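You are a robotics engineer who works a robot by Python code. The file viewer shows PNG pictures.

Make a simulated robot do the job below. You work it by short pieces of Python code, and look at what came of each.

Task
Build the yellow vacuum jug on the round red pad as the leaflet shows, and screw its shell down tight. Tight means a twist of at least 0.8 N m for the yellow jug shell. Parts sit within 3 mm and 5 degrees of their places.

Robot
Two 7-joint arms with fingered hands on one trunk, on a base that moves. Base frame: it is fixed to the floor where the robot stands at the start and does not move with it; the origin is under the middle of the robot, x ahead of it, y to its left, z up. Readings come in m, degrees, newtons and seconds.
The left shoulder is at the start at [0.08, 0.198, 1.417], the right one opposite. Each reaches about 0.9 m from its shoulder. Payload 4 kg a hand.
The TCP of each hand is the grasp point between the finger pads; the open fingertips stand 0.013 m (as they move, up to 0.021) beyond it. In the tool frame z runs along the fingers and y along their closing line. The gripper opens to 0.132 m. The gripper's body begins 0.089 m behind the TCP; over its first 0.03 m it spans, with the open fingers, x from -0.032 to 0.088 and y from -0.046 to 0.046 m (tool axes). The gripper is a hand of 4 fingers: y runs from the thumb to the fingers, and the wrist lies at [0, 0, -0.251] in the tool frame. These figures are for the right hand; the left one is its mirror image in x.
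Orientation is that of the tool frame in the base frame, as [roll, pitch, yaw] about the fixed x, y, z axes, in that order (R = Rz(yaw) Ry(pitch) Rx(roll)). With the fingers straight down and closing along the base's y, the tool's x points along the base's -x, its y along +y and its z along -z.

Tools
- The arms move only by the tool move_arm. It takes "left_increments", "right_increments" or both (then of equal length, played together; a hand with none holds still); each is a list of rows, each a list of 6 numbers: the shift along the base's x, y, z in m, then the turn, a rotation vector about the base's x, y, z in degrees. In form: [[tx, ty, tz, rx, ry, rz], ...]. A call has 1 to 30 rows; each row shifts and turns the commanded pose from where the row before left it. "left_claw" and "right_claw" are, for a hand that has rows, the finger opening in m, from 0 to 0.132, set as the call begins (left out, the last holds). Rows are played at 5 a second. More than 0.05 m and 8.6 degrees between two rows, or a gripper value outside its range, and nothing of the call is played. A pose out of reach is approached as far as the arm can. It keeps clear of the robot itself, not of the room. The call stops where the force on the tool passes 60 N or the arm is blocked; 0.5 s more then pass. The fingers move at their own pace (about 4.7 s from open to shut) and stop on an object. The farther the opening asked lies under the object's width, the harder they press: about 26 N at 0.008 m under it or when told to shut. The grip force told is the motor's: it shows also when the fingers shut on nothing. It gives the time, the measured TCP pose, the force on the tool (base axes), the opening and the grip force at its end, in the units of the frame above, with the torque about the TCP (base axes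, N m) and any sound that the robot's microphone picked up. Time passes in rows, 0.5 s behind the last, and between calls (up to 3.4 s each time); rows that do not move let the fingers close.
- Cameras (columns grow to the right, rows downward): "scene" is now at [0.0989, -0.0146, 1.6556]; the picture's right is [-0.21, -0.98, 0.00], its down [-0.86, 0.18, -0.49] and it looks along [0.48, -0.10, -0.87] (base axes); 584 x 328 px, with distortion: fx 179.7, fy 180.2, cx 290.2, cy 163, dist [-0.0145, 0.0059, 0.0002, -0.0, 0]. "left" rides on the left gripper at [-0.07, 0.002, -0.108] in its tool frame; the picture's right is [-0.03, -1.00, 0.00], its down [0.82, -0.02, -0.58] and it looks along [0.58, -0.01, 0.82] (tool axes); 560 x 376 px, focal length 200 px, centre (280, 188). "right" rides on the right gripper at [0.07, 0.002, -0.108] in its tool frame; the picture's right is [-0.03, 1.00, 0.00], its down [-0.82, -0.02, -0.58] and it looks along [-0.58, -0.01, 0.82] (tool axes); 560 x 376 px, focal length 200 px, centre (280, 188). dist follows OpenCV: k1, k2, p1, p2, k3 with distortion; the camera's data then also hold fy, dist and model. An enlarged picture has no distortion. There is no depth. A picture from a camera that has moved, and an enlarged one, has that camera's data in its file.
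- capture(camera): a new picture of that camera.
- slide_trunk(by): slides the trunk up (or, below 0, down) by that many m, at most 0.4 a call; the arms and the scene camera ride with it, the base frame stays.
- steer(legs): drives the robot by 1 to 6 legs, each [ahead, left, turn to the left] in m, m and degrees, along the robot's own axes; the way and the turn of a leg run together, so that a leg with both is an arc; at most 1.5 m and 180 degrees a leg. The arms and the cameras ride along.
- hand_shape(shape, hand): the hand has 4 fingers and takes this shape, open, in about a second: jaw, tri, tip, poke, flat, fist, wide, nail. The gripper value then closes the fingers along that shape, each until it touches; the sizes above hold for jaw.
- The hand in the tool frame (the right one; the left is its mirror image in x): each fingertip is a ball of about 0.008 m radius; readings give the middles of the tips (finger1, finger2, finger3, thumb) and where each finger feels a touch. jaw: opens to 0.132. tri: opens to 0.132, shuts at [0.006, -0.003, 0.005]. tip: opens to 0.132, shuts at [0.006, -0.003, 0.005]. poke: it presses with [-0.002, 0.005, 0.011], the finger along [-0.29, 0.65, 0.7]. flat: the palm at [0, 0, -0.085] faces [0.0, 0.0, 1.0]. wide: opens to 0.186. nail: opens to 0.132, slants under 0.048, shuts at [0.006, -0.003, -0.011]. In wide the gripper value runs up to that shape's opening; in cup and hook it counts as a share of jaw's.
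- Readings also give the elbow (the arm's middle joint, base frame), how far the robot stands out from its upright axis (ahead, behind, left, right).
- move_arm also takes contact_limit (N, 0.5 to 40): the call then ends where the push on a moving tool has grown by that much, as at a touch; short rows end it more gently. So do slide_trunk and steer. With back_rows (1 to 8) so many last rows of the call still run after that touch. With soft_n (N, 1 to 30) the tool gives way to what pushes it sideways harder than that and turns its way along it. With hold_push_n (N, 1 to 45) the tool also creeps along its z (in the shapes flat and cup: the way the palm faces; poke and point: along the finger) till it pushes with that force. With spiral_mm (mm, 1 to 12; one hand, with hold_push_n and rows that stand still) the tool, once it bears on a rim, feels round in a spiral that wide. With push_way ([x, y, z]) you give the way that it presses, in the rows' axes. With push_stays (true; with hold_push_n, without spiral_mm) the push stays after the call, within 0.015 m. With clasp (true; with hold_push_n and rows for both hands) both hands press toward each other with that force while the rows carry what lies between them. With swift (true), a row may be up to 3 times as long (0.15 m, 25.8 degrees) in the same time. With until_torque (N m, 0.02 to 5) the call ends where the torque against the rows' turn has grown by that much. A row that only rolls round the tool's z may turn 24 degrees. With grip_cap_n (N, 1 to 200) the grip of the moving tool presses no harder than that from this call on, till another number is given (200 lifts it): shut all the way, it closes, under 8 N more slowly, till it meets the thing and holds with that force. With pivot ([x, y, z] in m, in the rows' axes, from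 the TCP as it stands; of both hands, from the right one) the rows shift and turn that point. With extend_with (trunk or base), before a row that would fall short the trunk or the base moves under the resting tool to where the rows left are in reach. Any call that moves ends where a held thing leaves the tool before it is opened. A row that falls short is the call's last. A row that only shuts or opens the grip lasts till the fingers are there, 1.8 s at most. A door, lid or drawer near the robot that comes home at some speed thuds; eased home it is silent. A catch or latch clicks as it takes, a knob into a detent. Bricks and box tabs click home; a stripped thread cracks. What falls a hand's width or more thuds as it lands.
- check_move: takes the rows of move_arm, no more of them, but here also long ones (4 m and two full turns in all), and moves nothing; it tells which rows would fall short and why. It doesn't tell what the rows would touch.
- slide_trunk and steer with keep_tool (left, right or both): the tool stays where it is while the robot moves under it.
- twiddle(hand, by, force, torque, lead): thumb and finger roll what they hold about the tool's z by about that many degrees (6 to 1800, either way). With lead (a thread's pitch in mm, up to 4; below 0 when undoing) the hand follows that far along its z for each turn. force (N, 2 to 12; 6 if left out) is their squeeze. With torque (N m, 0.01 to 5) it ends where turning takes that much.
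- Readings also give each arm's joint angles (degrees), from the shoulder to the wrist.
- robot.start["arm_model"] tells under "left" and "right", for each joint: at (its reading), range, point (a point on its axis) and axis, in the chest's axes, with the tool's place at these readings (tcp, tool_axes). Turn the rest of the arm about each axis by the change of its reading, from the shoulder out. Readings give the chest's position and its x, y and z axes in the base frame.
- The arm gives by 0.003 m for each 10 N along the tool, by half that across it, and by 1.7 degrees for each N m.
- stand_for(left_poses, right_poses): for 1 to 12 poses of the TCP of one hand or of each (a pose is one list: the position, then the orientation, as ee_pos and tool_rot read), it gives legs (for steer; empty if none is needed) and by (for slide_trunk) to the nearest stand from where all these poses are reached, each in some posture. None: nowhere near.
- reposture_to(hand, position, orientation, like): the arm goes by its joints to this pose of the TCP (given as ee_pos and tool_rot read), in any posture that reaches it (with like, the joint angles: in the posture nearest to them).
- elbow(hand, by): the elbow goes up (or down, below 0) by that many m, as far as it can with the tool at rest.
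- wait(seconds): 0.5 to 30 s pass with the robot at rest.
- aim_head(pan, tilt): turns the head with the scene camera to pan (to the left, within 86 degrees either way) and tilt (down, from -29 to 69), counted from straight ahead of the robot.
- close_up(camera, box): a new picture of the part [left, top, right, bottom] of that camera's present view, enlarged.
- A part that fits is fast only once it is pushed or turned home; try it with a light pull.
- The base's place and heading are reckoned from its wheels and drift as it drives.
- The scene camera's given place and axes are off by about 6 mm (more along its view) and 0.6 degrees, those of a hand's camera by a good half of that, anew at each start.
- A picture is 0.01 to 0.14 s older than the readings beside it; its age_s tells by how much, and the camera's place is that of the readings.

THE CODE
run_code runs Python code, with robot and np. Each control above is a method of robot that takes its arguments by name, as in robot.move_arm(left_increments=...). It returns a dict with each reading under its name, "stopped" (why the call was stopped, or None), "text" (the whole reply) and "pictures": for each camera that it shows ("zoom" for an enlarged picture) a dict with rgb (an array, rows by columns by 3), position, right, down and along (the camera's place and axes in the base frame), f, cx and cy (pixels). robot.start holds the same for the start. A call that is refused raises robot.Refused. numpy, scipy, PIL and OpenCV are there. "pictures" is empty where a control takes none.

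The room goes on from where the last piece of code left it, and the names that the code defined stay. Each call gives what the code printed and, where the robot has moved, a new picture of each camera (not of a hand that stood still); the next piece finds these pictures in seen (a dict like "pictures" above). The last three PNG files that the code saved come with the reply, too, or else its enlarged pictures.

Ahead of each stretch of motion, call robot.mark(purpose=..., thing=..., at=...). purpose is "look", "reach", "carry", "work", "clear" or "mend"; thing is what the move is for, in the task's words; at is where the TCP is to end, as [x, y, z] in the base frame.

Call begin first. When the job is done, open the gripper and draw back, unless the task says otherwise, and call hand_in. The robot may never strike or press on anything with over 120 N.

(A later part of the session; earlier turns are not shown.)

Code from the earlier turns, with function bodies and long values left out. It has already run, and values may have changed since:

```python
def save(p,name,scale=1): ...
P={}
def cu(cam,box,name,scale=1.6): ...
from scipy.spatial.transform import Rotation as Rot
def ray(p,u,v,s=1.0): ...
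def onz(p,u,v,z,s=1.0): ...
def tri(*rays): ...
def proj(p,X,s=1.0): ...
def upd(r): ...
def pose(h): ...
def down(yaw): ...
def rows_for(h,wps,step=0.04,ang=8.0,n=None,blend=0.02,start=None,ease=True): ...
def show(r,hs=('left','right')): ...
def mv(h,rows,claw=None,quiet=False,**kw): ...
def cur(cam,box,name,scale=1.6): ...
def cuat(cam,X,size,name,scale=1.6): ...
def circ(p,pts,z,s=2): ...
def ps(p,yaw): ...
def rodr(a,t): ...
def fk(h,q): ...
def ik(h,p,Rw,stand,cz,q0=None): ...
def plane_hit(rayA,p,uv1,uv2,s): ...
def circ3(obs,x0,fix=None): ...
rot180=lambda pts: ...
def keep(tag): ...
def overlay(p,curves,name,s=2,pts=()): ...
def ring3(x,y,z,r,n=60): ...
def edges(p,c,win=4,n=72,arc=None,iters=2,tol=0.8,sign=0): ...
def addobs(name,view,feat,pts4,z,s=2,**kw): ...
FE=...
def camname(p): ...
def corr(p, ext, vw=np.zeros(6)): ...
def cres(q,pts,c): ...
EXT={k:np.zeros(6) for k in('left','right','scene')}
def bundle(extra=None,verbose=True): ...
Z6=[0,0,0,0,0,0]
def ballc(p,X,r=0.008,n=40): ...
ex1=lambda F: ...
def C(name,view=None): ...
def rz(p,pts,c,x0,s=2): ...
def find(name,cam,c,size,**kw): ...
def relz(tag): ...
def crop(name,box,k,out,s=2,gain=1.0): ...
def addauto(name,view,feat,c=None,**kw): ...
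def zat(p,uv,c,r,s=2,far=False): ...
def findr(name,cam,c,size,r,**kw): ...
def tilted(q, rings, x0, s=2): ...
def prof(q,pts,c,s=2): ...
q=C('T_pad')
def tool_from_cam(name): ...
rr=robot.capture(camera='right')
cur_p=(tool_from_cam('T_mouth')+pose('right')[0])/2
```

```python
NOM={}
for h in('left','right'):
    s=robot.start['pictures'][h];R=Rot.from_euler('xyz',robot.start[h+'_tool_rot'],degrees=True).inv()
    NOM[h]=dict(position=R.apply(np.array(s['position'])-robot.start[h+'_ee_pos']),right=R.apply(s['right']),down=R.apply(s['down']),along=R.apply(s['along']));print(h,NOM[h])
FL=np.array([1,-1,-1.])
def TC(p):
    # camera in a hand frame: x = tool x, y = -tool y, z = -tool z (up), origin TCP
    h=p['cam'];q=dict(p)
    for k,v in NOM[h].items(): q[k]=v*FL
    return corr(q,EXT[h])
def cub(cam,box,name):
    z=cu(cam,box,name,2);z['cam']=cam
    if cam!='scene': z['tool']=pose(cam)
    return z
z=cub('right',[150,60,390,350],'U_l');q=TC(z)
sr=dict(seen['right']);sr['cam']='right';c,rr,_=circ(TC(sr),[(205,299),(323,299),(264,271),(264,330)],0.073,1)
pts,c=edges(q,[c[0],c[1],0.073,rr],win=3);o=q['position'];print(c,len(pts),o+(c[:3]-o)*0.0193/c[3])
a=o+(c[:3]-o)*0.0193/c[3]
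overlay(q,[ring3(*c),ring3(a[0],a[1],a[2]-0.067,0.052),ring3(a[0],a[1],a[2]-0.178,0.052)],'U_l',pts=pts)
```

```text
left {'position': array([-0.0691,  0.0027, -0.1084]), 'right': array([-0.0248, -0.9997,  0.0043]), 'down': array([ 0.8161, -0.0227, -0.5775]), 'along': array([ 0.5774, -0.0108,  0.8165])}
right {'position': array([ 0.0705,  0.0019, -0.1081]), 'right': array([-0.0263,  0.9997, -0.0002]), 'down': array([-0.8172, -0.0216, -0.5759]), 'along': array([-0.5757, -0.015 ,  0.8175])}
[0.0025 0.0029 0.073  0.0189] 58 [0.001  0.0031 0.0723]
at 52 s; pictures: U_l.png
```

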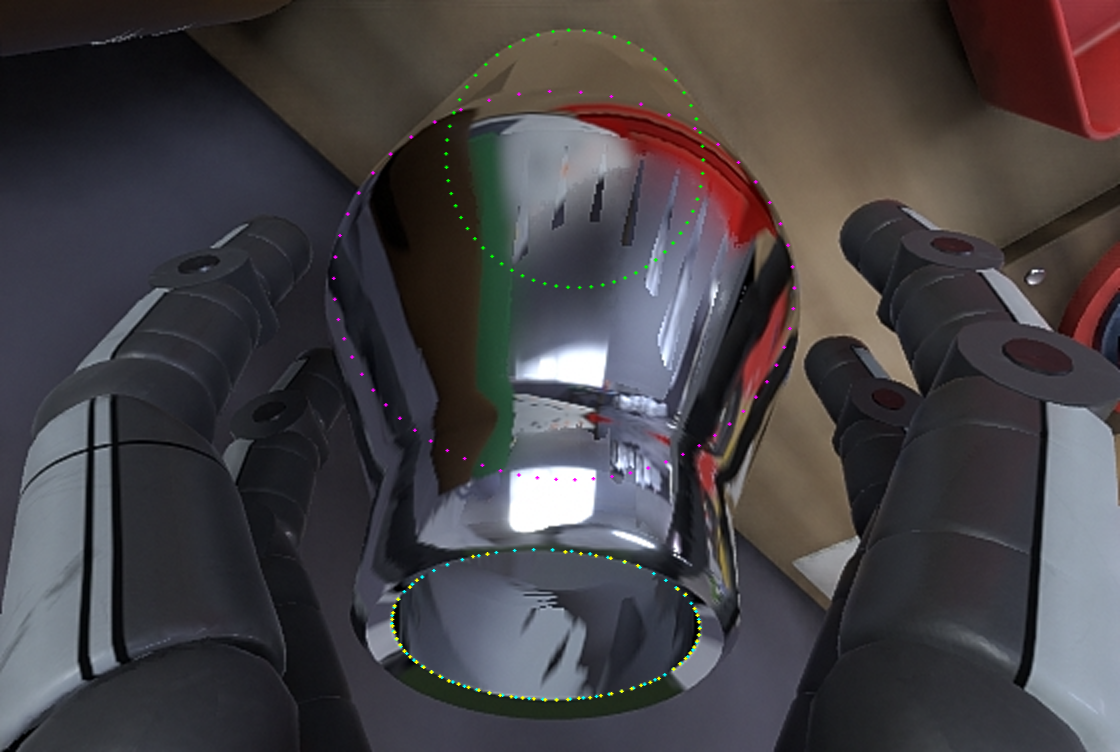

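```python
r=mv('right',[[0.0005,-0.0013,-0.001,0,0,0],Z6,Z6,Z6],claw=0.083,grip_cap_n=16)
def liner_in_hand(tag):
    z=cub('right',[150,60,390,350],tag+'_l');q=TC(z)
    pts,c=edges(q,[0.0005,0.0025,0.073,0.0193],win=7,iters=4);o=q['position'];a=o+(c[:3]-o)*0.0193/c[3];print(c,len(pts),a)
    overlay(q,[ring3(*c),ring3(a[0],a[1],a[2]-0.067,0.052),ring3(a[0],a[1],a[2]-0.178,0.052)],tag+'_l',pts=pts);return a
a=liner_in_hand('V')
```

```text
t 53.5 stopped: None
right {'ee_pos': [0.8307, -0.4307, 0.8421], 'tool_rot': [-180.0, 0.0, -114.9], 'force': [0.7, -0.2, 1.1], 'mean force': [0.37, 0.17, 0.04], 'wrist_torque': [-0.03, -0.05, 0.0], 'gripper_width': 0.0917, 'finger_force': 16.6, 'fingertips': [[0.0175, 0.0502, 0.005], [-0.0181, 0.0526, 0.0052], [-0.018, -0.0548, 0.0045], [0.0187, -0.055, 0.006]], 'touch': [[0.017, 0.0459, 0.0047], [-0.017, 0.0459, 0.0049], [-0.0169, -0.0501, 0.0051], [0.0175, -0.0505, 0.0039]], 'joint angles': [42.2, 41.1, 10.3, 35.9, 146.8, 105.4, -25.7], 'elbow': [0.5399, -0.341, 1.1469]}
{"right joints allow a turn about the tool's z of": [190.0, -150.0], 'trunk travel left (down, up)': [-0.759, 0.081], 'robot x, y, heading': [0.1304, -0.1159, 25.1], 'chest position': [0.1351, -0.1157, 1.3494]}
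[0.0007 0.0023 0.073  0.0192] 62 [0.0001 0.0024 0.0728]
at 54 s; pictures: scene, right, V_l.png
```

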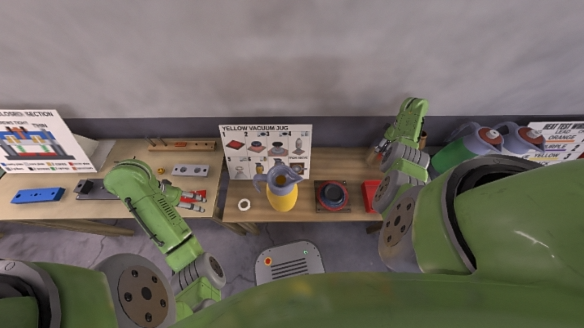

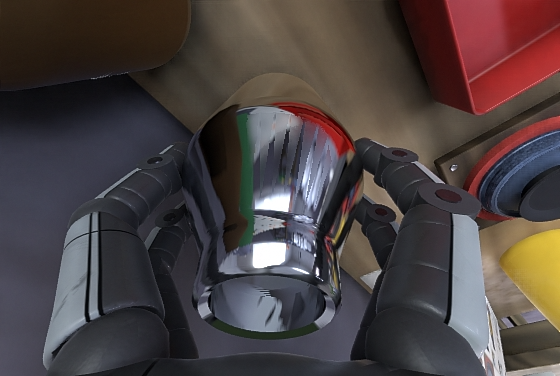

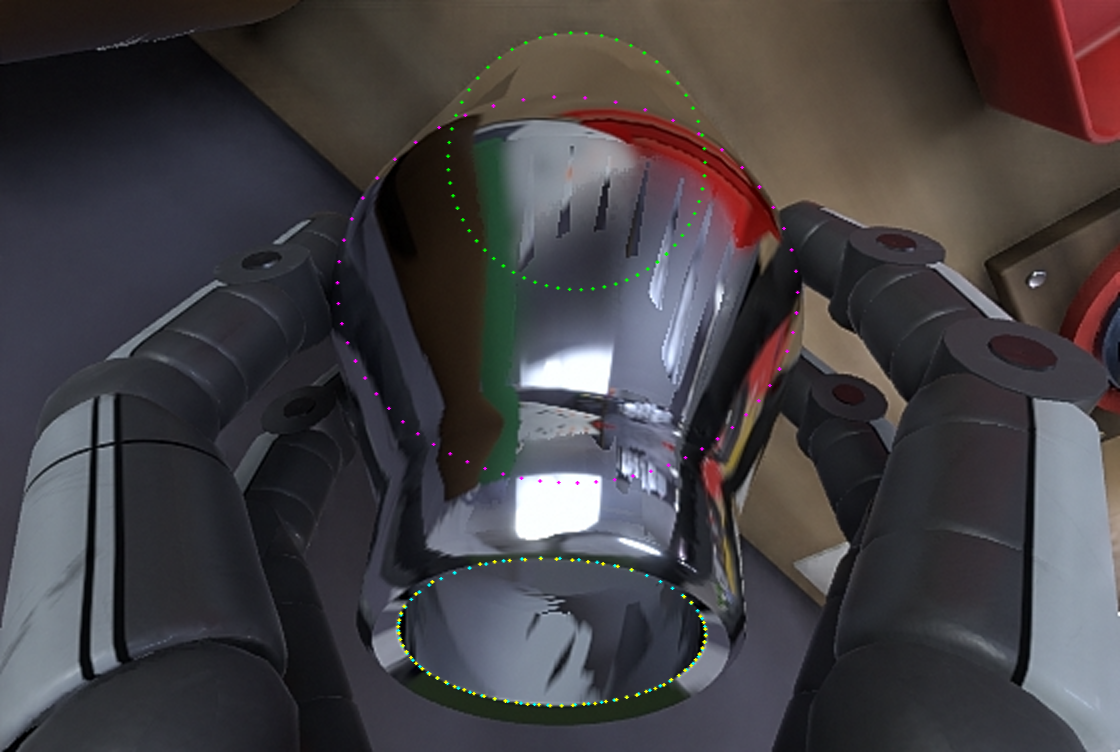

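```python
robot.mark(purpose='carry',thing='silver liner',at=[0.564,-0.2239,0.894])
r=mv('right',[[0,0,0.005,0,0,0],[0,0,0.010,0,0,0]])
a=liner_in_hand('W')
if a[2]>0.070 and not r['stopped']:
    rows=rows_for('right',[([0.828,-0.427,0.90],None),([0.77,-0.375,0.94],None),([0.59,-0.24,0.94],None),([0.564,-0.2239,0.93],None),([0.564,-0.2239,0.91],down(245))],step=0.028,blend=0.025)
    r=mv('right',rows)
    a=liner_in_hand('X')
    b=findr('X_pad','right',FE['pad'],0.22,FE['pad'][3],win=8,arc=[(10,170)],iters=3)
```

```text
t 54.3 stopped: None
right {'ee_pos': [0.8307, -0.4305, 0.8554], 'tool_rot': [-180.0, 0.0, -114.9], 'force': [-0.4, -0.9, -2.6], 'wrist_torque': [0.02, 0.04, -0.01], 'gripper_width': 0.0908, 'finger_force': 15.8, 'fingertips': [[0.0183, 0.0507, 0.0049], [-0.0181, 0.0526, 0.0052], [-0.018, -0.0548, 0.0045], [0.0187, -0.055, 0.006]], 'touch': [[0.0172, 0.0467, 0.0065], [-0.0171, 0.0474, 0.0043], [-0.0168, -0.0497, 0.0054], [0.0179, -0.0502, 0.003]], 'joint angles': [42.2, 39.3, 13.1, 37.6, 144.9, 109.2, -27.7], 'elbow': [0.5403, -0.3425, 1.1424]}
{"right joints allow a turn about the tool's z of": [200.0, -150.0], 'trunk travel left (down, up)': [-0.759, 0.081], 'robot x, y, heading': [0.1304, -0.1159, 25.1], 'chest position': [0.1353, -0.1158, 1.3494]}
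[0.0019 0.0021 0.073  0.0192] 47 [0.0017 0.0022 0.0729]
t 58.7 stopped: None
right {'ee_pos': [0.5656, -0.2234, 0.9118], 'tool_rot': [179.8, 0.0, -115.0], 'force': [-0.7, -0.4, -2.1], 'wrist_torque': [0.02, 0.0, 0.01], 'gripper_width': 0.0908, 'finger_force': 16.2, 'fingertips': [[0.0183, 0.0507, 0.0049], [-0.0181, 0.0526, 0.0052], [-0.018, -0.0548, 0.0045], [0.0187, -0.055, 0.006]], 'touch': [[0.0167, 0.0458, 0.0066], [-0.0172, 0.0472, 0.0045], [-0.0168, -0.0496, 0.0055], [0.018, -0.0496, 0.0035]], 'joint angles': [17.4, -38.8, 58.3, 94.0, 118.0, 150.4, -29.6], 'elbow': [0.2723, -0.2606, 1.0747]}
{"right joints allow a turn about the tool's z of": [210.0, -10.0], 'trunk travel left (down, up)': [-0.759, 0.081], 'robot x, y, heading': [0.1304, -0.1159, 25.1], 'chest position': [0.1344, -0.1137, 1.3524]}
[0.002  0.0021 0.073  0.0192] 48 [0.0018 0.0021 0.0729]
X_pad [ 0.5689 -0.2246  0.7274  0.0761] 32
   by size: [ 0.5689 -0.2245  0.727 ]
at 59 s; pictures: scene, right, W_l.png, X_l.png, X_pad.png
```

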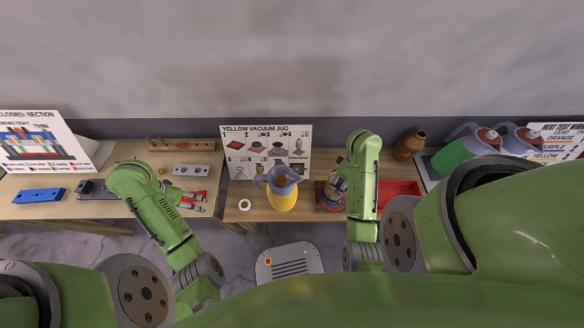

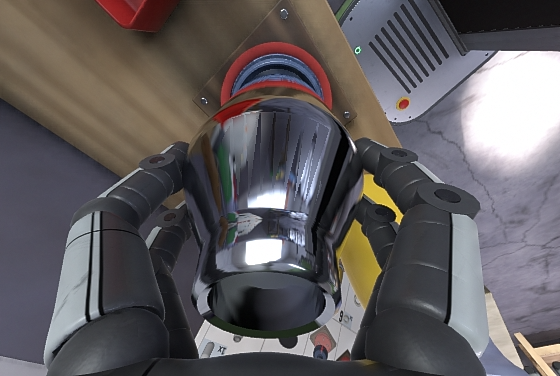

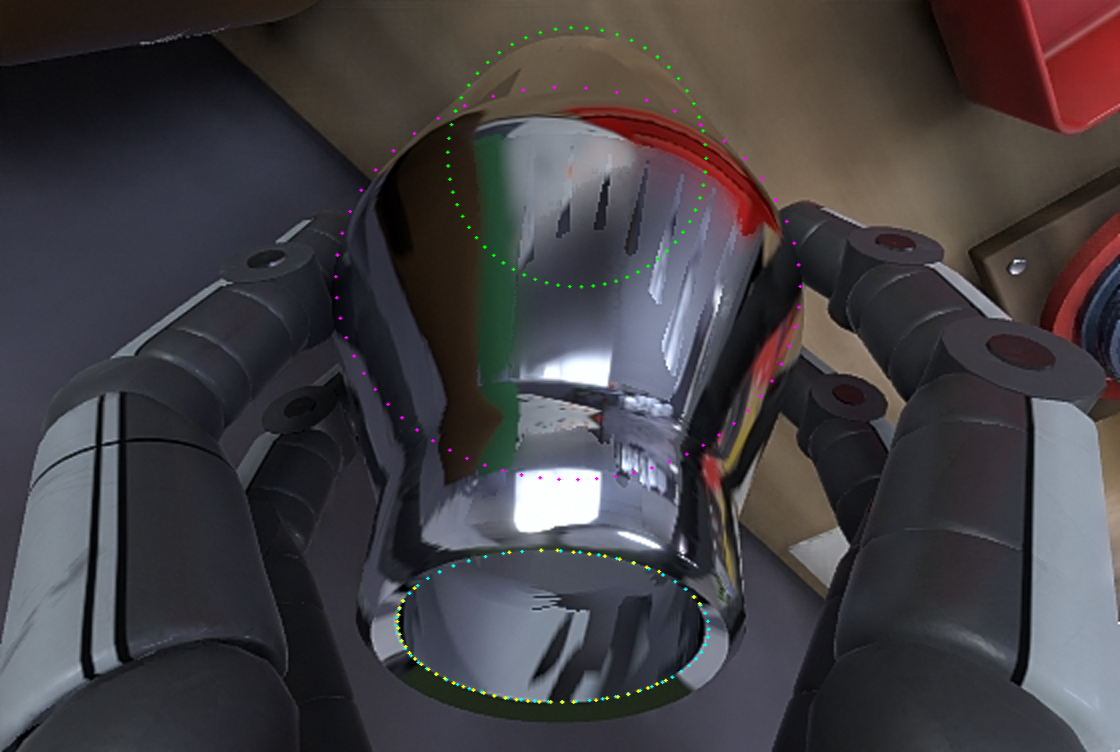

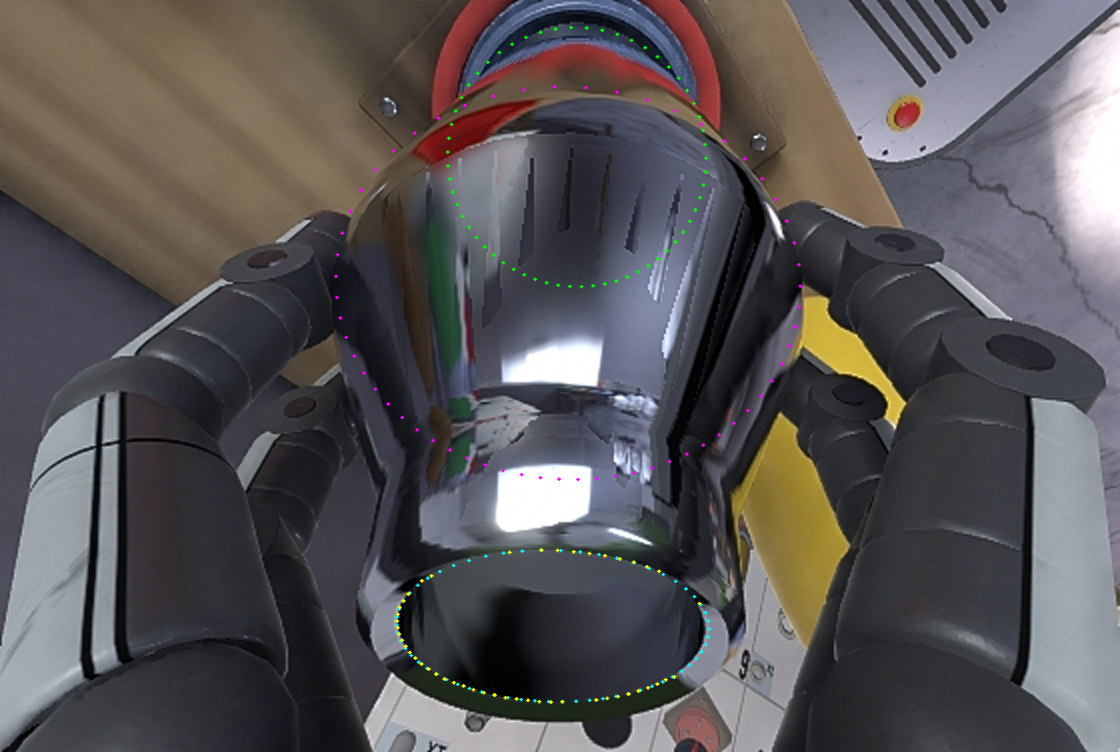

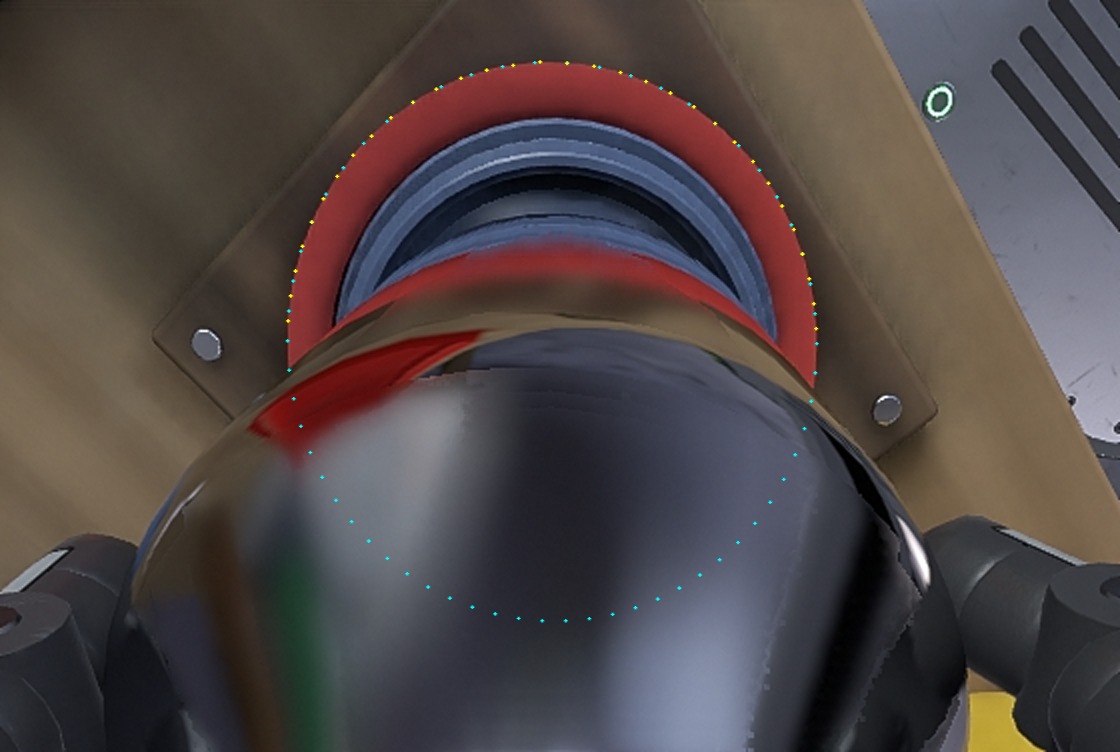

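```python
keep('X')
def h2w(name):
    a=TC(P[name]);b=C(name,'none');Ma=np.c_[a['right'],a['down'],a['along']];Mb=np.c_[b['right'],b['down'],b['along']];R=Mb@Ma.T
    return R,b['position']-R@a['position']
Rm,t=h2w('X_l')
top=Rm@np.array([0.0018,0.0021,0.0729])+t;bot=Rm@np.array([-0.0026,0.0022,-0.138])+t
ax=(top-bot)/np.linalg.norm(top-bot);rv=np.cross(ax,[0,0,1]);print(t,top,bot,np.degrees(rv))
bot2=t+Rot.from_rotvec(rv).apply(bot-t);tgt=b+[-0.0016,0,0.0286];d=tgt-bot2;print('shift',d)
rows=[[d[0]/2,d[1]/2,-0.004,*np.degrees(rv)/2],[d[0]/2,d[1]/2,-0.004,*np.degrees(rv)/2],[0,0,-0.003,0,0,0]]+[[0,0,-0.0012,0,0,0]]*11
r=mv('right',[[float(x) for x in w] for w in rows],contact_limit=4)
a=liner_in_hand('Y')
b=findr('Y_pad','right',FE['pad'],0.22,FE['pad'][3],win=8,arc=[(10,170)],iters=3)
Rm,t=h2w('Y_l');print('mouth',Rm@a+t,'rel pad',Rm@a+t-b)
cuat('scene',[0.567,-0.224,0.82],0.25,'Y_s',2)
```

```text
[ 0.5661 -0.2237  0.9122] [ 0.5673 -0.2264  0.9851] [ 0.5689 -0.2219  0.7742] [-1.2029  0.4215  0.    ]
shift [-0.0006  0.0003 -0.0185]
t 61.1 stopped: stopped in row 10 (right hand): the force on the tool changed by as much as was asked; the commanded pose now lies on the row's line, as far along as the tool got
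right {'ee_pos': [0.5633, -0.2252, 0.8968], 'tool_rot': [179.9, -1.0, -115.0], 'force': [-0.1, 0.0, -1.3], 'wrist_torque': [0.0, -0.04, -0.04], 'gripper_width': 0.0903, 'finger_force': 15.9, 'fingertips': [[0.0183, 0.0507, 0.0049], [-0.0181, 0.0526, 0.0052], [-0.018, -0.0548, 0.0045], [0.0178, -0.0552, 0.0059]], 'touch': [[0.0169, 0.0462, 0.0064], [-0.0172, 0.0468, 0.0057], [-0.0169, -0.0505, 0.0052], [0.0174, -0.0497, 0.0037]], 'joint angles': [16.6, -36.9, 54.3, 94.4, 119.5, 147.3, -26.6], 'elbow': [0.2713, -0.2619, 1.0694]}
{"right joints allow a turn about the tool's z of": [210.0, -30.0], 'trunk travel left (down, up)': [-0.762, 0.078], 'robot x, y, heading': [0.1304, -0.1159, 25.1], 'chest position': [0.1343, -0.1136, 1.3524], 'stopped in row 10 (right hand)': "the force on the tool changed by as much as was asked; the commanded pose now lies on the row's line, as far along as the tool got"}
[0.0014 0.0021 0.073  0.0192] 49 [0.0011 0.0021 0.0729]
Y_pad [ 0.5677 -0.2249  0.7274  0.0765] 32
   by size: [ 0.5676 -0.2252  0.7284]
mouth [ 0.5657 -0.2254  0.9706] rel pad [-0.0019 -0.0002  0.2422]
at 61 s; pictures: scene, right, Y_l.png, Y_pad.png, Y_s.png
```

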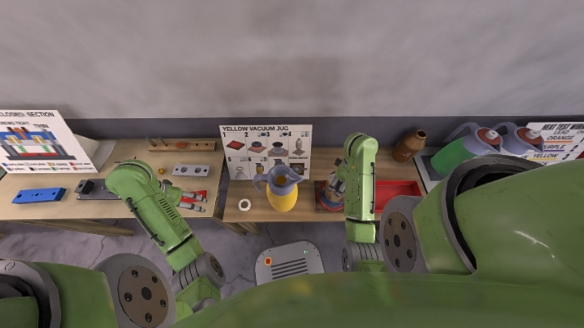

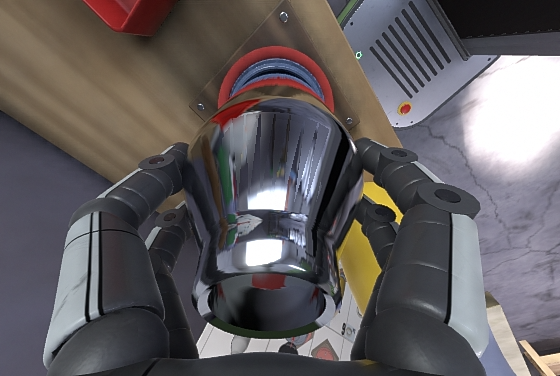

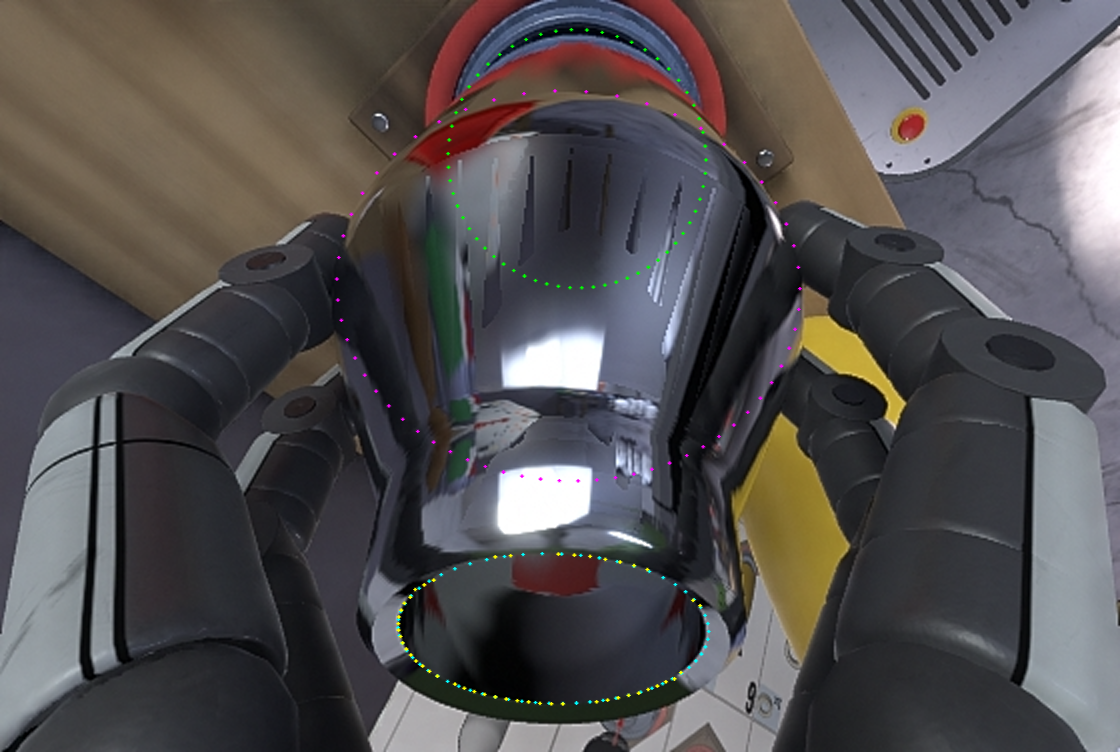

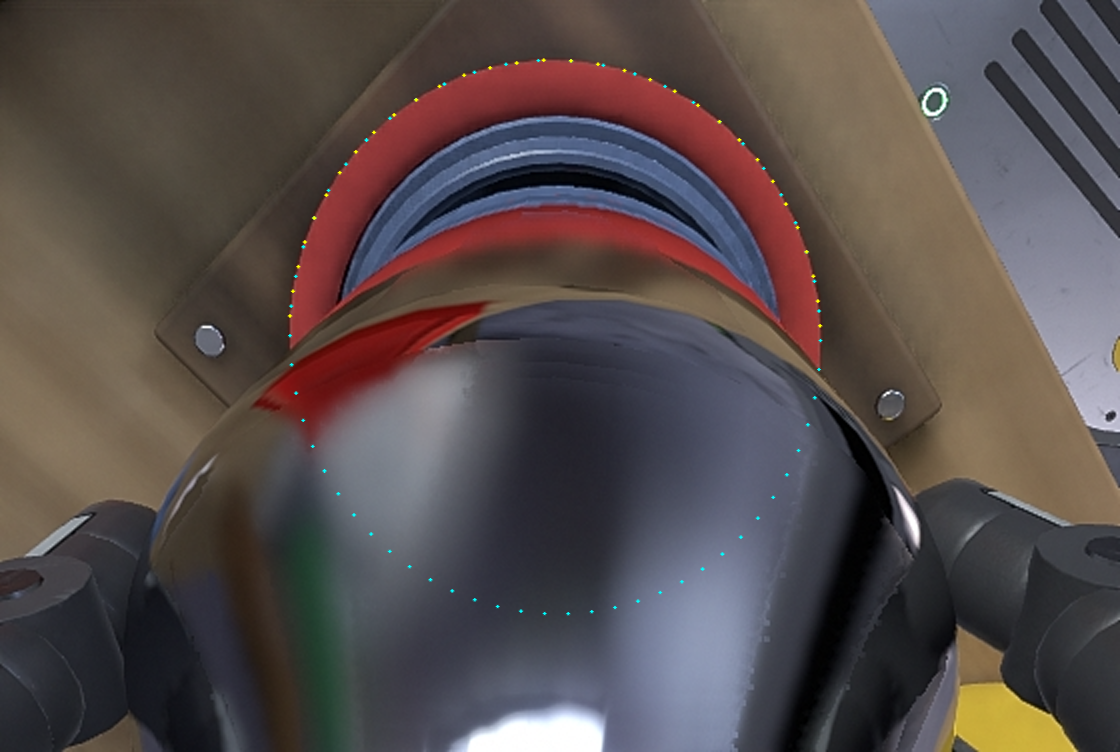

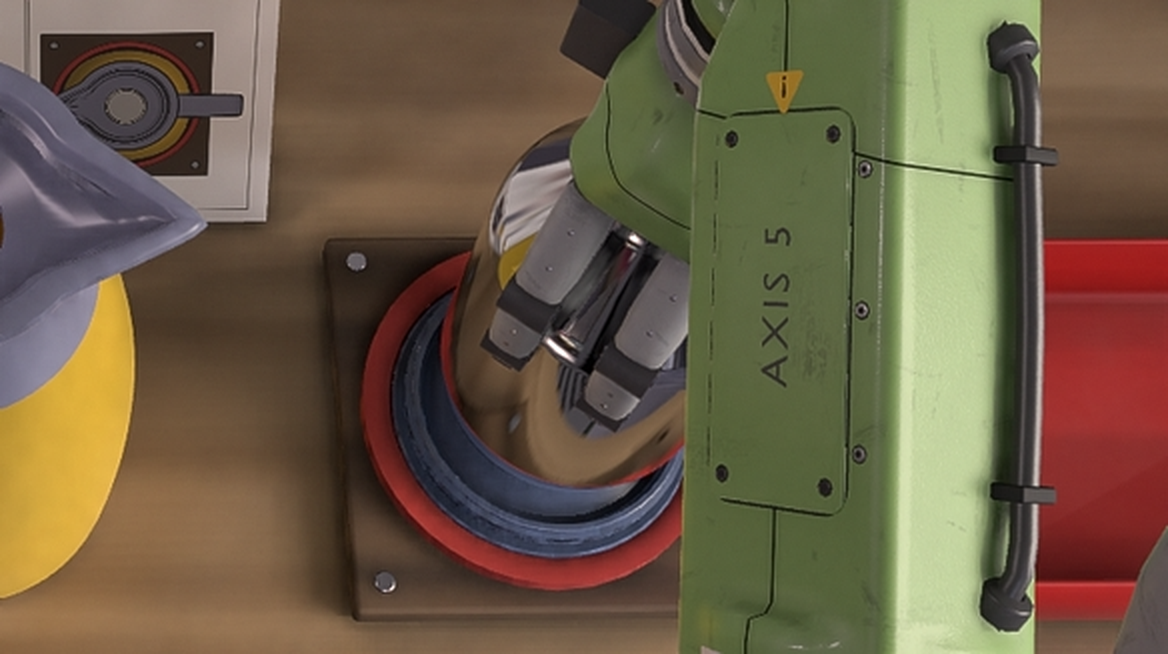

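```python
robot.mark(purpose='work',thing='silver liner',at=[0.5635,-0.225,0.895])
r=mv('right',[Z6]*5,hold_push_n=6)
a=liner_in_hand('Z')
b=findr('Z_pad','right',FE['pad'],0.22,FE['pad'][3],win=8,arc=[(10,170)],iters=3)
Rm,t=h2w('Z_l');print('mouth',Rm@a+t,'rel pad',Rm@a+t-b)
```

```text
t 62.4 stopped: None
right {'ee_pos': [0.5645, -0.2246, 0.8958], 'tool_rot': [-179.9, -0.9, -115.0], 'force': [-0.2, 0.1, 5.3], 'mean force': [-0.36, -0.32, 2.66], 'wrist_torque': [0.05, -0.04, 0.03], 'gripper_width': 0.0903, 'finger_force': 16.0, 'fingertips': [[0.0183, 0.0507, 0.0049], [-0.0181, 0.0526, 0.0052], [-0.018, -0.0548, 0.0045], [0.0178, -0.0552, 0.0059]], 'touch': [[0.0165, 0.0458, 0.0062], [-0.0167, 0.0468, 0.006], [-0.0165, -0.0504, 0.0049], [0.017, -0.0498, 0.0032]], 'joint angles': [16.7, -36.6, 53.8, 94.6, 120.0, 146.8, -26.4], 'elbow': [0.2676, -0.2641, 1.0685]}
{"right joints allow a turn about the tool's z of": [210.0, -40.0], 'trunk travel left (down, up)': [-0.762, 0.078], 'robot x, y, heading': [0.1304, -0.1159, 25.1], 'chest position': [0.1316, -0.1147, 1.3511]}
[0.0011 0.002  0.073  0.0196] 42 [0.0023 0.0019 0.0735]
Z_pad [ 0.5674 -0.2251  0.7274  0.0762] 32
   by size: [ 0.5674 -0.2251  0.7274]
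mouth [ 0.5654 -0.2268  0.9694] rel pad [-0.0021 -0.0017  0.242 ]
at 62 s; pictures: scene, Z_l.png, Z_pad.png
```

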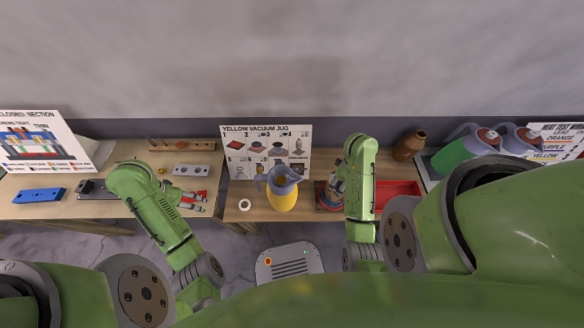

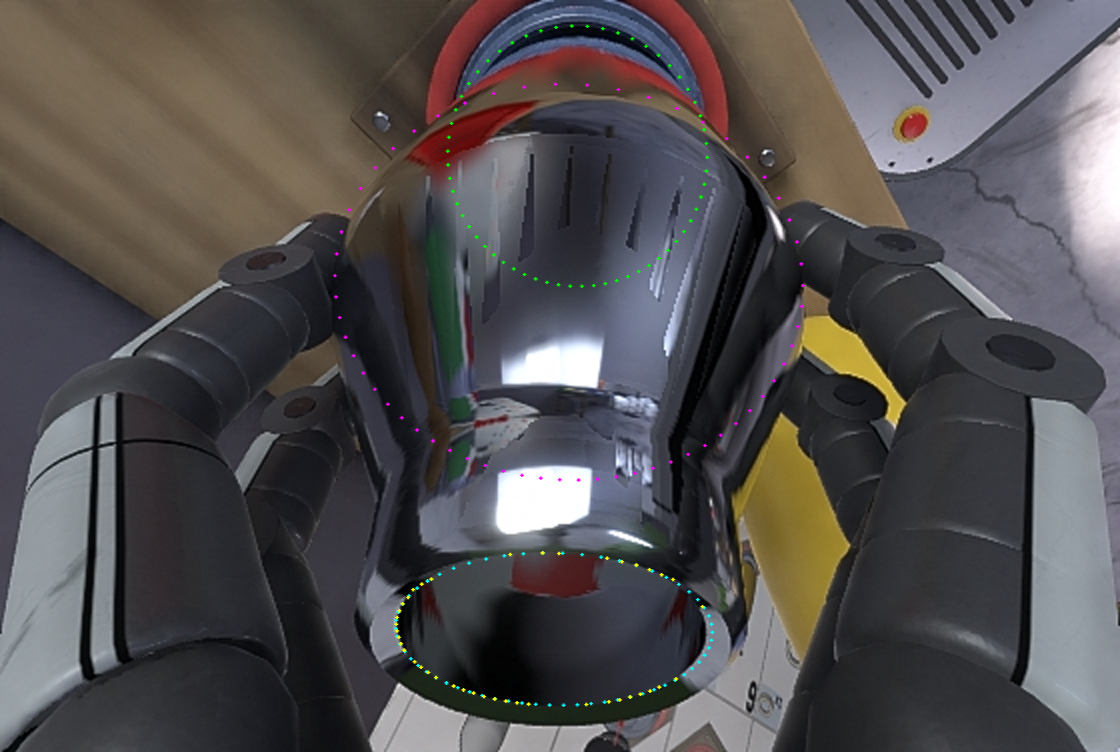

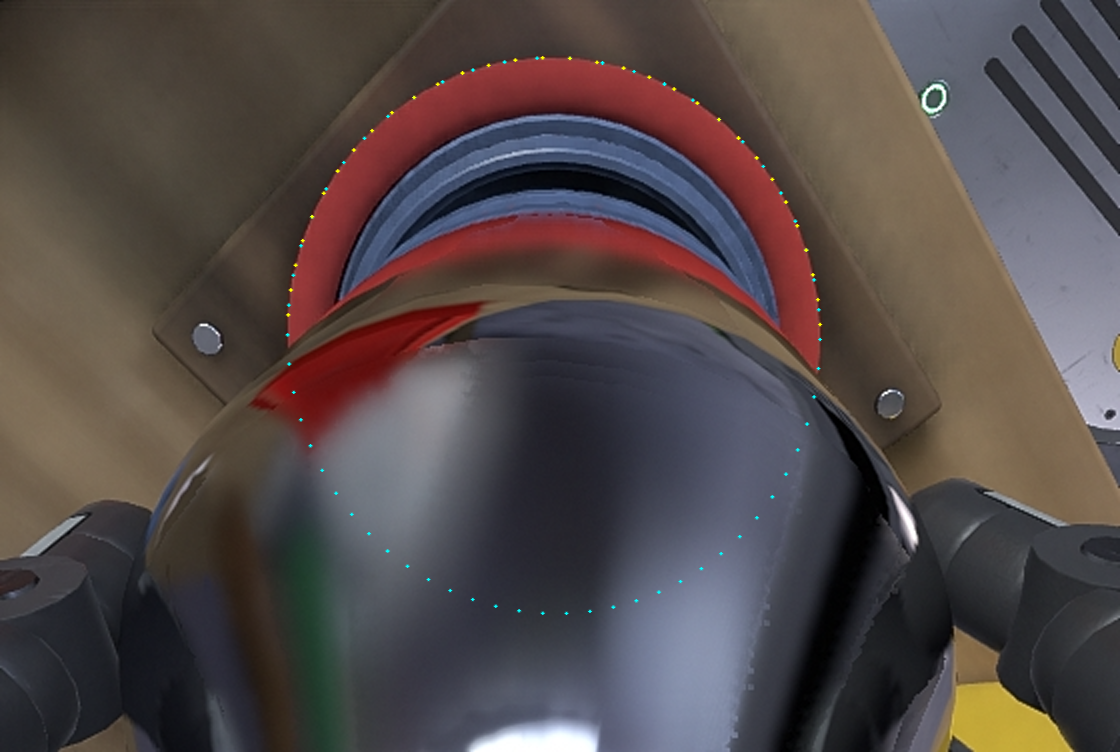

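```python
robot.mark(purpose='clear',thing='silver liner',at=[0.5645,-0.2246,1.0])
r=mv('right',[[0,0,0.0015,0,0,0],Z6,Z6,Z6],claw=0.125)
a=liner_in_hand('a')
b=findr('a_pad','right',FE['pad'],0.22,FE['pad'][3],win=8,arc=[(10,170)],iters=3)
Rm,t=h2w('a_l');print('mouth',Rm@a+t,'rel pad',Rm@a+t-b)
cuat('scene',[0.567,-0.224,0.78],0.18,'a_s',2)
```

```text
t 63.6 stopped: None
right {'ee_pos': [0.5631, -0.2246, 0.8946], 'tool_rot': [179.9, -1.1, -115.0], 'force': [0.2, 0.5, -0.4], 'mean force': [-0.21, 0.09, 1.35], 'wrist_torque': [0.02, -0.03, -0.01], 'gripper_width': 0.1191, 'finger_force': 0.1, 'fingertips': [[0.0181, 0.0703, 0.0057], [-0.0182, 0.0704, 0.0053], [-0.0176, -0.07, 0.0052], [0.019, -0.0701, 0.0061]], 'joint angles': [16.6, -36.6, 53.7, 94.5, 119.9, 146.8, -26.3], 'elbow': [0.2676, -0.2641, 1.0685]}
{"right joints allow a turn about the tool's z of": [210.0, -30.0], 'trunk travel left (down, up)': [-0.762, 0.078], 'robot x, y, heading': [0.1304, -0.1159, 25.1], 'chest position': [0.1321, -0.1148, 1.351]}
[-0.0011  0.0021  0.073   0.0206] 36 [0.0034 0.0017 0.075 ]
a_pad [ 0.5689 -0.2245  0.7274  0.0762] 32
   by size: [ 0.5689 -0.2245  0.7275]
mouth [ 0.5653 -0.2265  0.9695] rel pad [-0.0036 -0.002   0.2421]
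at 64 s; pictures: scene, right, a_l.png, a_pad.png, a_s.png
```

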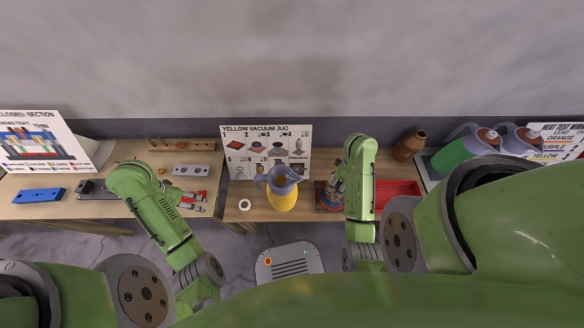

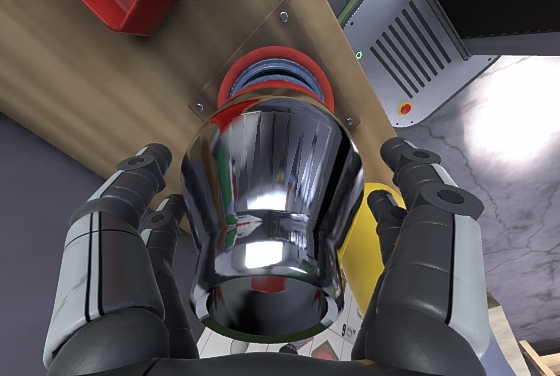

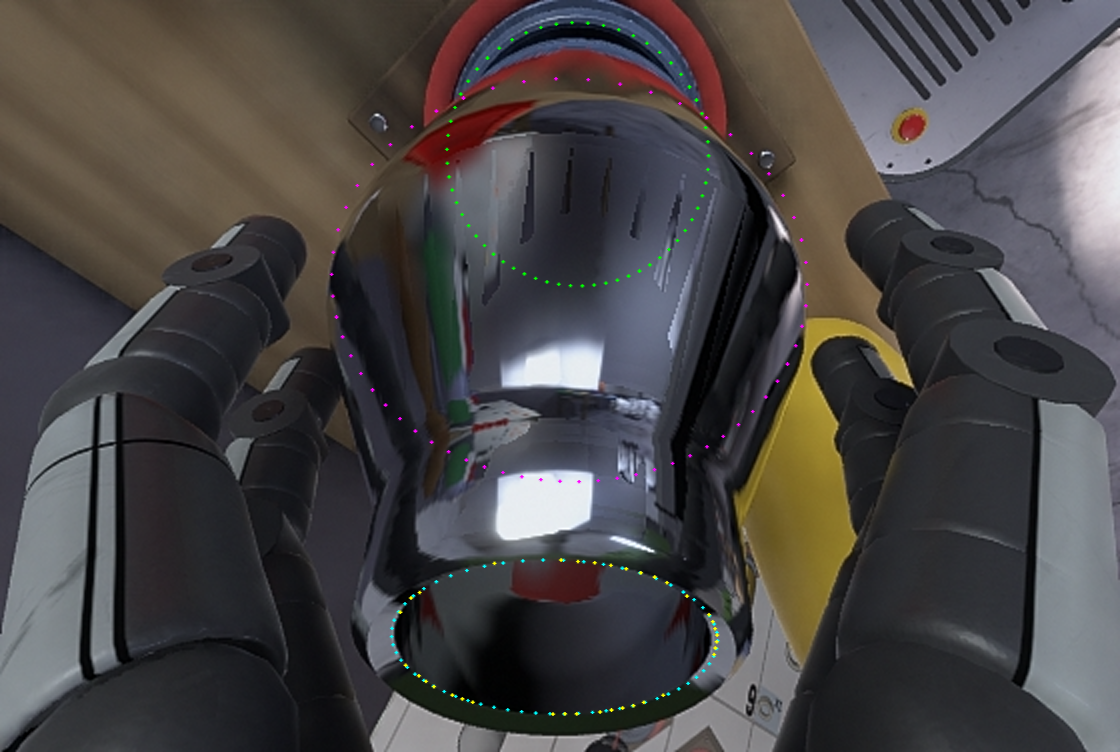

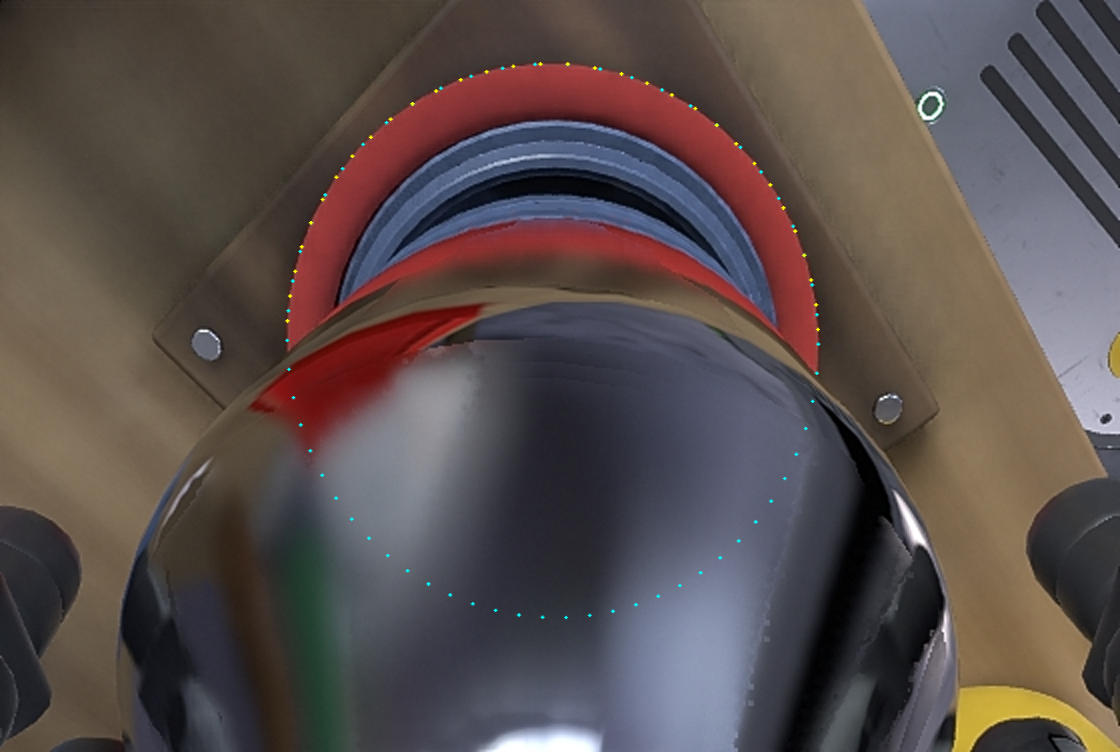

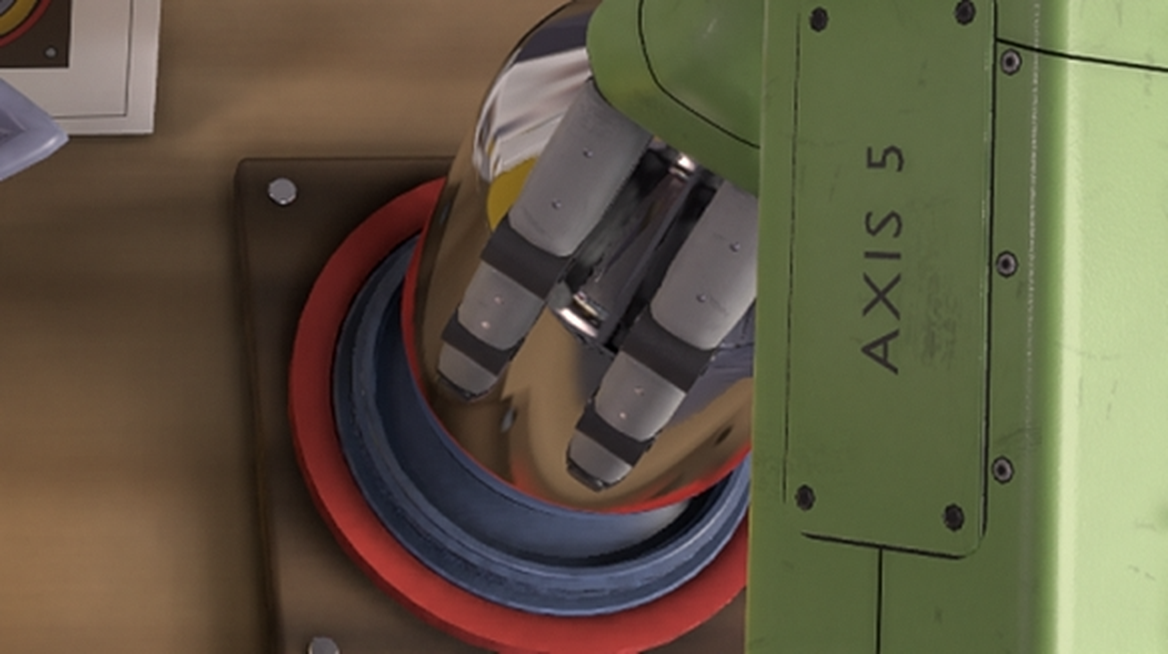

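```python
for n,c in [('l1','left'),('l5','left'),('l6','left'),('l2','left'),('r3','right'),('r4','right')]: P[n]['cam']=c
addobs('l1','A','ringo',[(121,185),(241,200),(175,124),(188,261)],0.712,s=1.6,win=3)
addobs('l5','A1','ringo',[(272,275),(561,325),(400,164),(440,441)],0.712,s=1.6,win=3)
addobs('B_ring','BL','ringo',[(374,310),(855,420),(560,134),(665,603)],0.712,win=3)
addobs('r4','A','ringo',[(650,85),(690,125),(770,90),(821,10),(672,32)],0.712,s=1.6,win=3,arc=[(200,20)])
FE['ringo']=[0.428,0.198,0.712,0.029]
bundle(ex1)
z=cuat('scene',[0.49,0.07,0.86],0.3,'a_shell',2)
print('handle tip',tri(ray(P['S_shell'],430,462,2),ray(P['l1'],322,52,1.6)))
```

```text
l1 ringo 67 [0.4228 0.1928 0.712  0.0294]
l5 ringo 72 [0.4288 0.2    0.712  0.0293]
B_ring ringo 71 [0.4261 0.2008 0.712  0.0291]
r4 ringo 36 [0.4264 0.2004 0.712  0.0303]
rms 0.3786484873623188
left [-0.0509  1.859  -5.2219] [ 0.0036 -0.2591 -0.1246] +- [2.9152 1.9718 2.143 ]
right [ 2.2547 -2.7698  4.1195] [ 0.0303 -0.1641  0.0899] +- [0.4471 0.683  0.8913]
A [ 1.1879 -1.2458 -0.8662] [ 0.0619 -0.016  -0.1208]
A1 [-0.0932 -0.2609 -0.226 ] [ 0.0213  0.0203 -0.0054]
B [-0.2014  0.2385  0.632 ] [ 0.0627 -0.013  -0.0029]
BL [-0.0759 -0.0186  0.5169] [-0.0412 -0.0358 -0.0048]
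C [-0.4517 -0.2384 -0.5442] [-0.0192  0.0566  0.0255]
D [ 0.138  -0.7176  0.119 ] [-0.0552 -0.0001 -0.0141]
E [ 0.     -0.      0.1191] [ 0.0034 -0.0159 -0.    ]
I [ 0.0667 -0.1416  0.1113] [-0.0077 -0.0046 -0.0018]
L [-0.0403  0.6929  0.2853] [-0.0194  0.0713 -0.1611]
N [ 0.4999  0.2841 -0.5479] [ 0.0888 -0.0208  0.0418]
P [ 0.3285 -0.7362  0.4911] [-0.0338 -0.0202 -0.006 ]
T [-0.2853  0.6665 -0.06  ] [-0.0284 -0.024   0.1063]
boss [ 0.7831 -0.2895  0.7307  0.0201] +- [0.0005 0.0004 0.001  0.0001]
bossE [ 0.7795 -0.2918  0.7307  0.0201] +- [0.0009 0.0009 0.001  0.0001]
btop [ 0.783  -0.2902  0.7204  0.0582] +- [0.0005 0.0005 0.0009 0.0002]
cup [ 0.7653 -0.1407  0.7186  0.0451] +- [0.0005 0.0004 0.001  0.0001]
mouth [ 0.8331 -0.4309  0.9134  0.0193] +- [0.0006 0.0006 0.001  0.0001]
pad [ 0.5678 -0.2249  0.7267  0.0761] +- [0.0004 0.0004 0.001  0.0001]
ringo [0.4288 0.1953 0.7107 0.0298] +- [0.0012 0.0028 0.0027 0.0002]
handle tip (array([0.4721, 0.1182, 0.7961]), [0.0011, 0.0011])
at 64 s; pictures: a_shell.png
```

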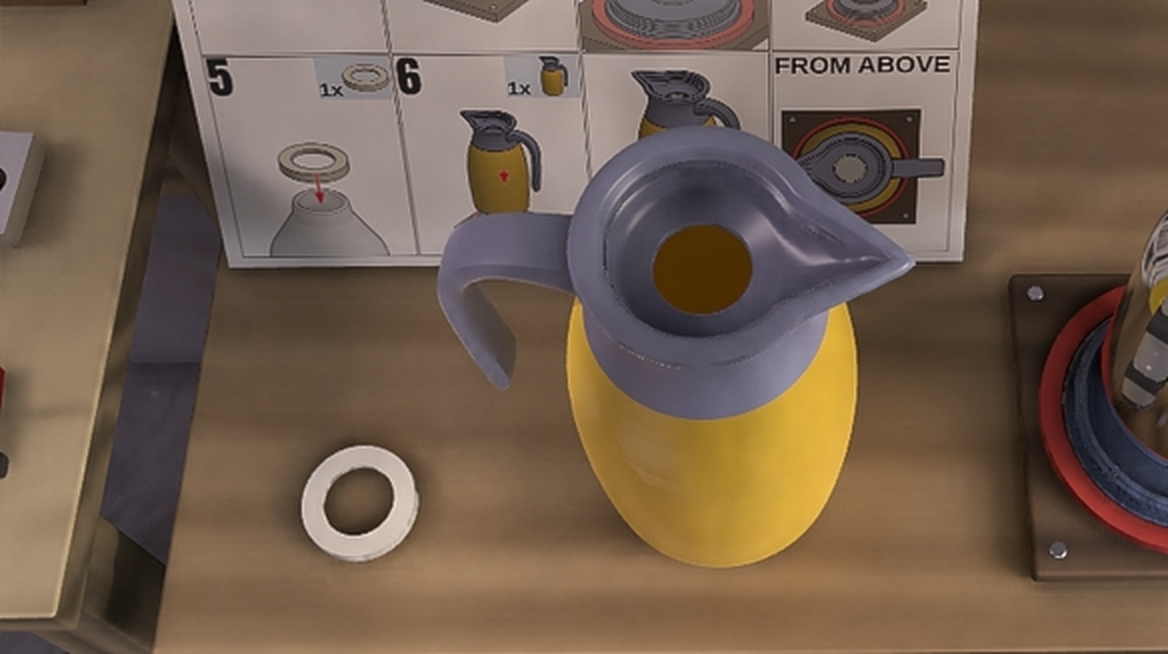

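```python
robot.mark(purpose='clear',thing='silver liner',at=[0.535,-0.45,0.95])
rows=rows_for('right',[([0.5635,-0.2248,0.955],down(245)),([0.535,-0.295,0.96],down(247)),([0.535,-0.45,0.95],down(262))],step=0.035,blend=0.02)
print(len(rows),robot.check_move(right_increments=rows)['text'])
r=mv('right',rows,claw=0.132)
if not r['stopped']:
    robot.mark(purpose='reach',thing='white seal ring',at=[0.4288,0.1955,0.716])
    rows=rows_for('left',[([0.395,0.235,0.90],down(-20)),([0.4288,0.1955,0.82],down(-40)),([0.4288,0.1955,0.755],down(-40))],step=0.035,blend=0.03)
    print(len(rows),robot.check_move(left_increments=rows+[[0,0,-0.04,0,0,0]])['text'])
    r=mv('left',rows,claw=0.072)
    c=find('b_ring','left',FE['ringo'],0.1,win=20,iters=4)
```

```text
10 right hand would fall short: row 3, 4, 5 (row 3: the arm would meet the robot's body; short by 0.022 m and 1.0 degrees; another posture of the arm reaches the last pose; with extend_with the robot looks for a place from which the rows are in reach)
right fingertips at the last pose, as now bent (base frame): [[0.463, -0.458, 0.944], [0.469, -0.422, 0.945], [0.607, -0.442, 0.945], [0.602, -0.479, 0.945]]
t 65.0 stopped: stopped in row 4 (right hand): the arm was blocked (arm near the robot's body); the commanded pose is now the measured one
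right {'ee_pos': [0.5662, -0.2243, 0.9371], 'tool_rot': [-180.0, -0.4, -115.0], 'force': [0.9, -0.4, -0.4], 'wrist_torque': [0.0, 0.0, 0.0], 'gripper_width': 0.1319, 'finger_force': 0.2, 'fingertips': [[0.0177, 0.0737, 0.0062], [-0.0182, 0.0745, 0.0046], [-0.0182, -0.0741, 0.0059], [0.02, -0.0738, 0.0062]], 'joint angles': [17.1, -41.4, 65.6, 92.3, 110.7, 158.2, -36.4], 'elbow': [0.2756, -0.2611, 1.0844]}
{'right hand out of reach, approached as far as the arm can': "row 3 (row 3: the arm would meet the robot's body; short by 0.024 m and 1.0 degrees)", "right joints allow a turn about the tool's z of": [210.0, 0.0], 'trunk travel left (down, up)': [-0.759, 0.081], 'robot x, y, heading': [0.1304, -0.1159, 25.1], 'chest position': [0.1334, -0.115, 1.3498], 'stops so far': 1, 'stopped in row 4 (right hand)': "the arm was blocked (arm near the robot's body); the commanded pose is now the measured one"}
at 65 s; pictures: scene, right
```

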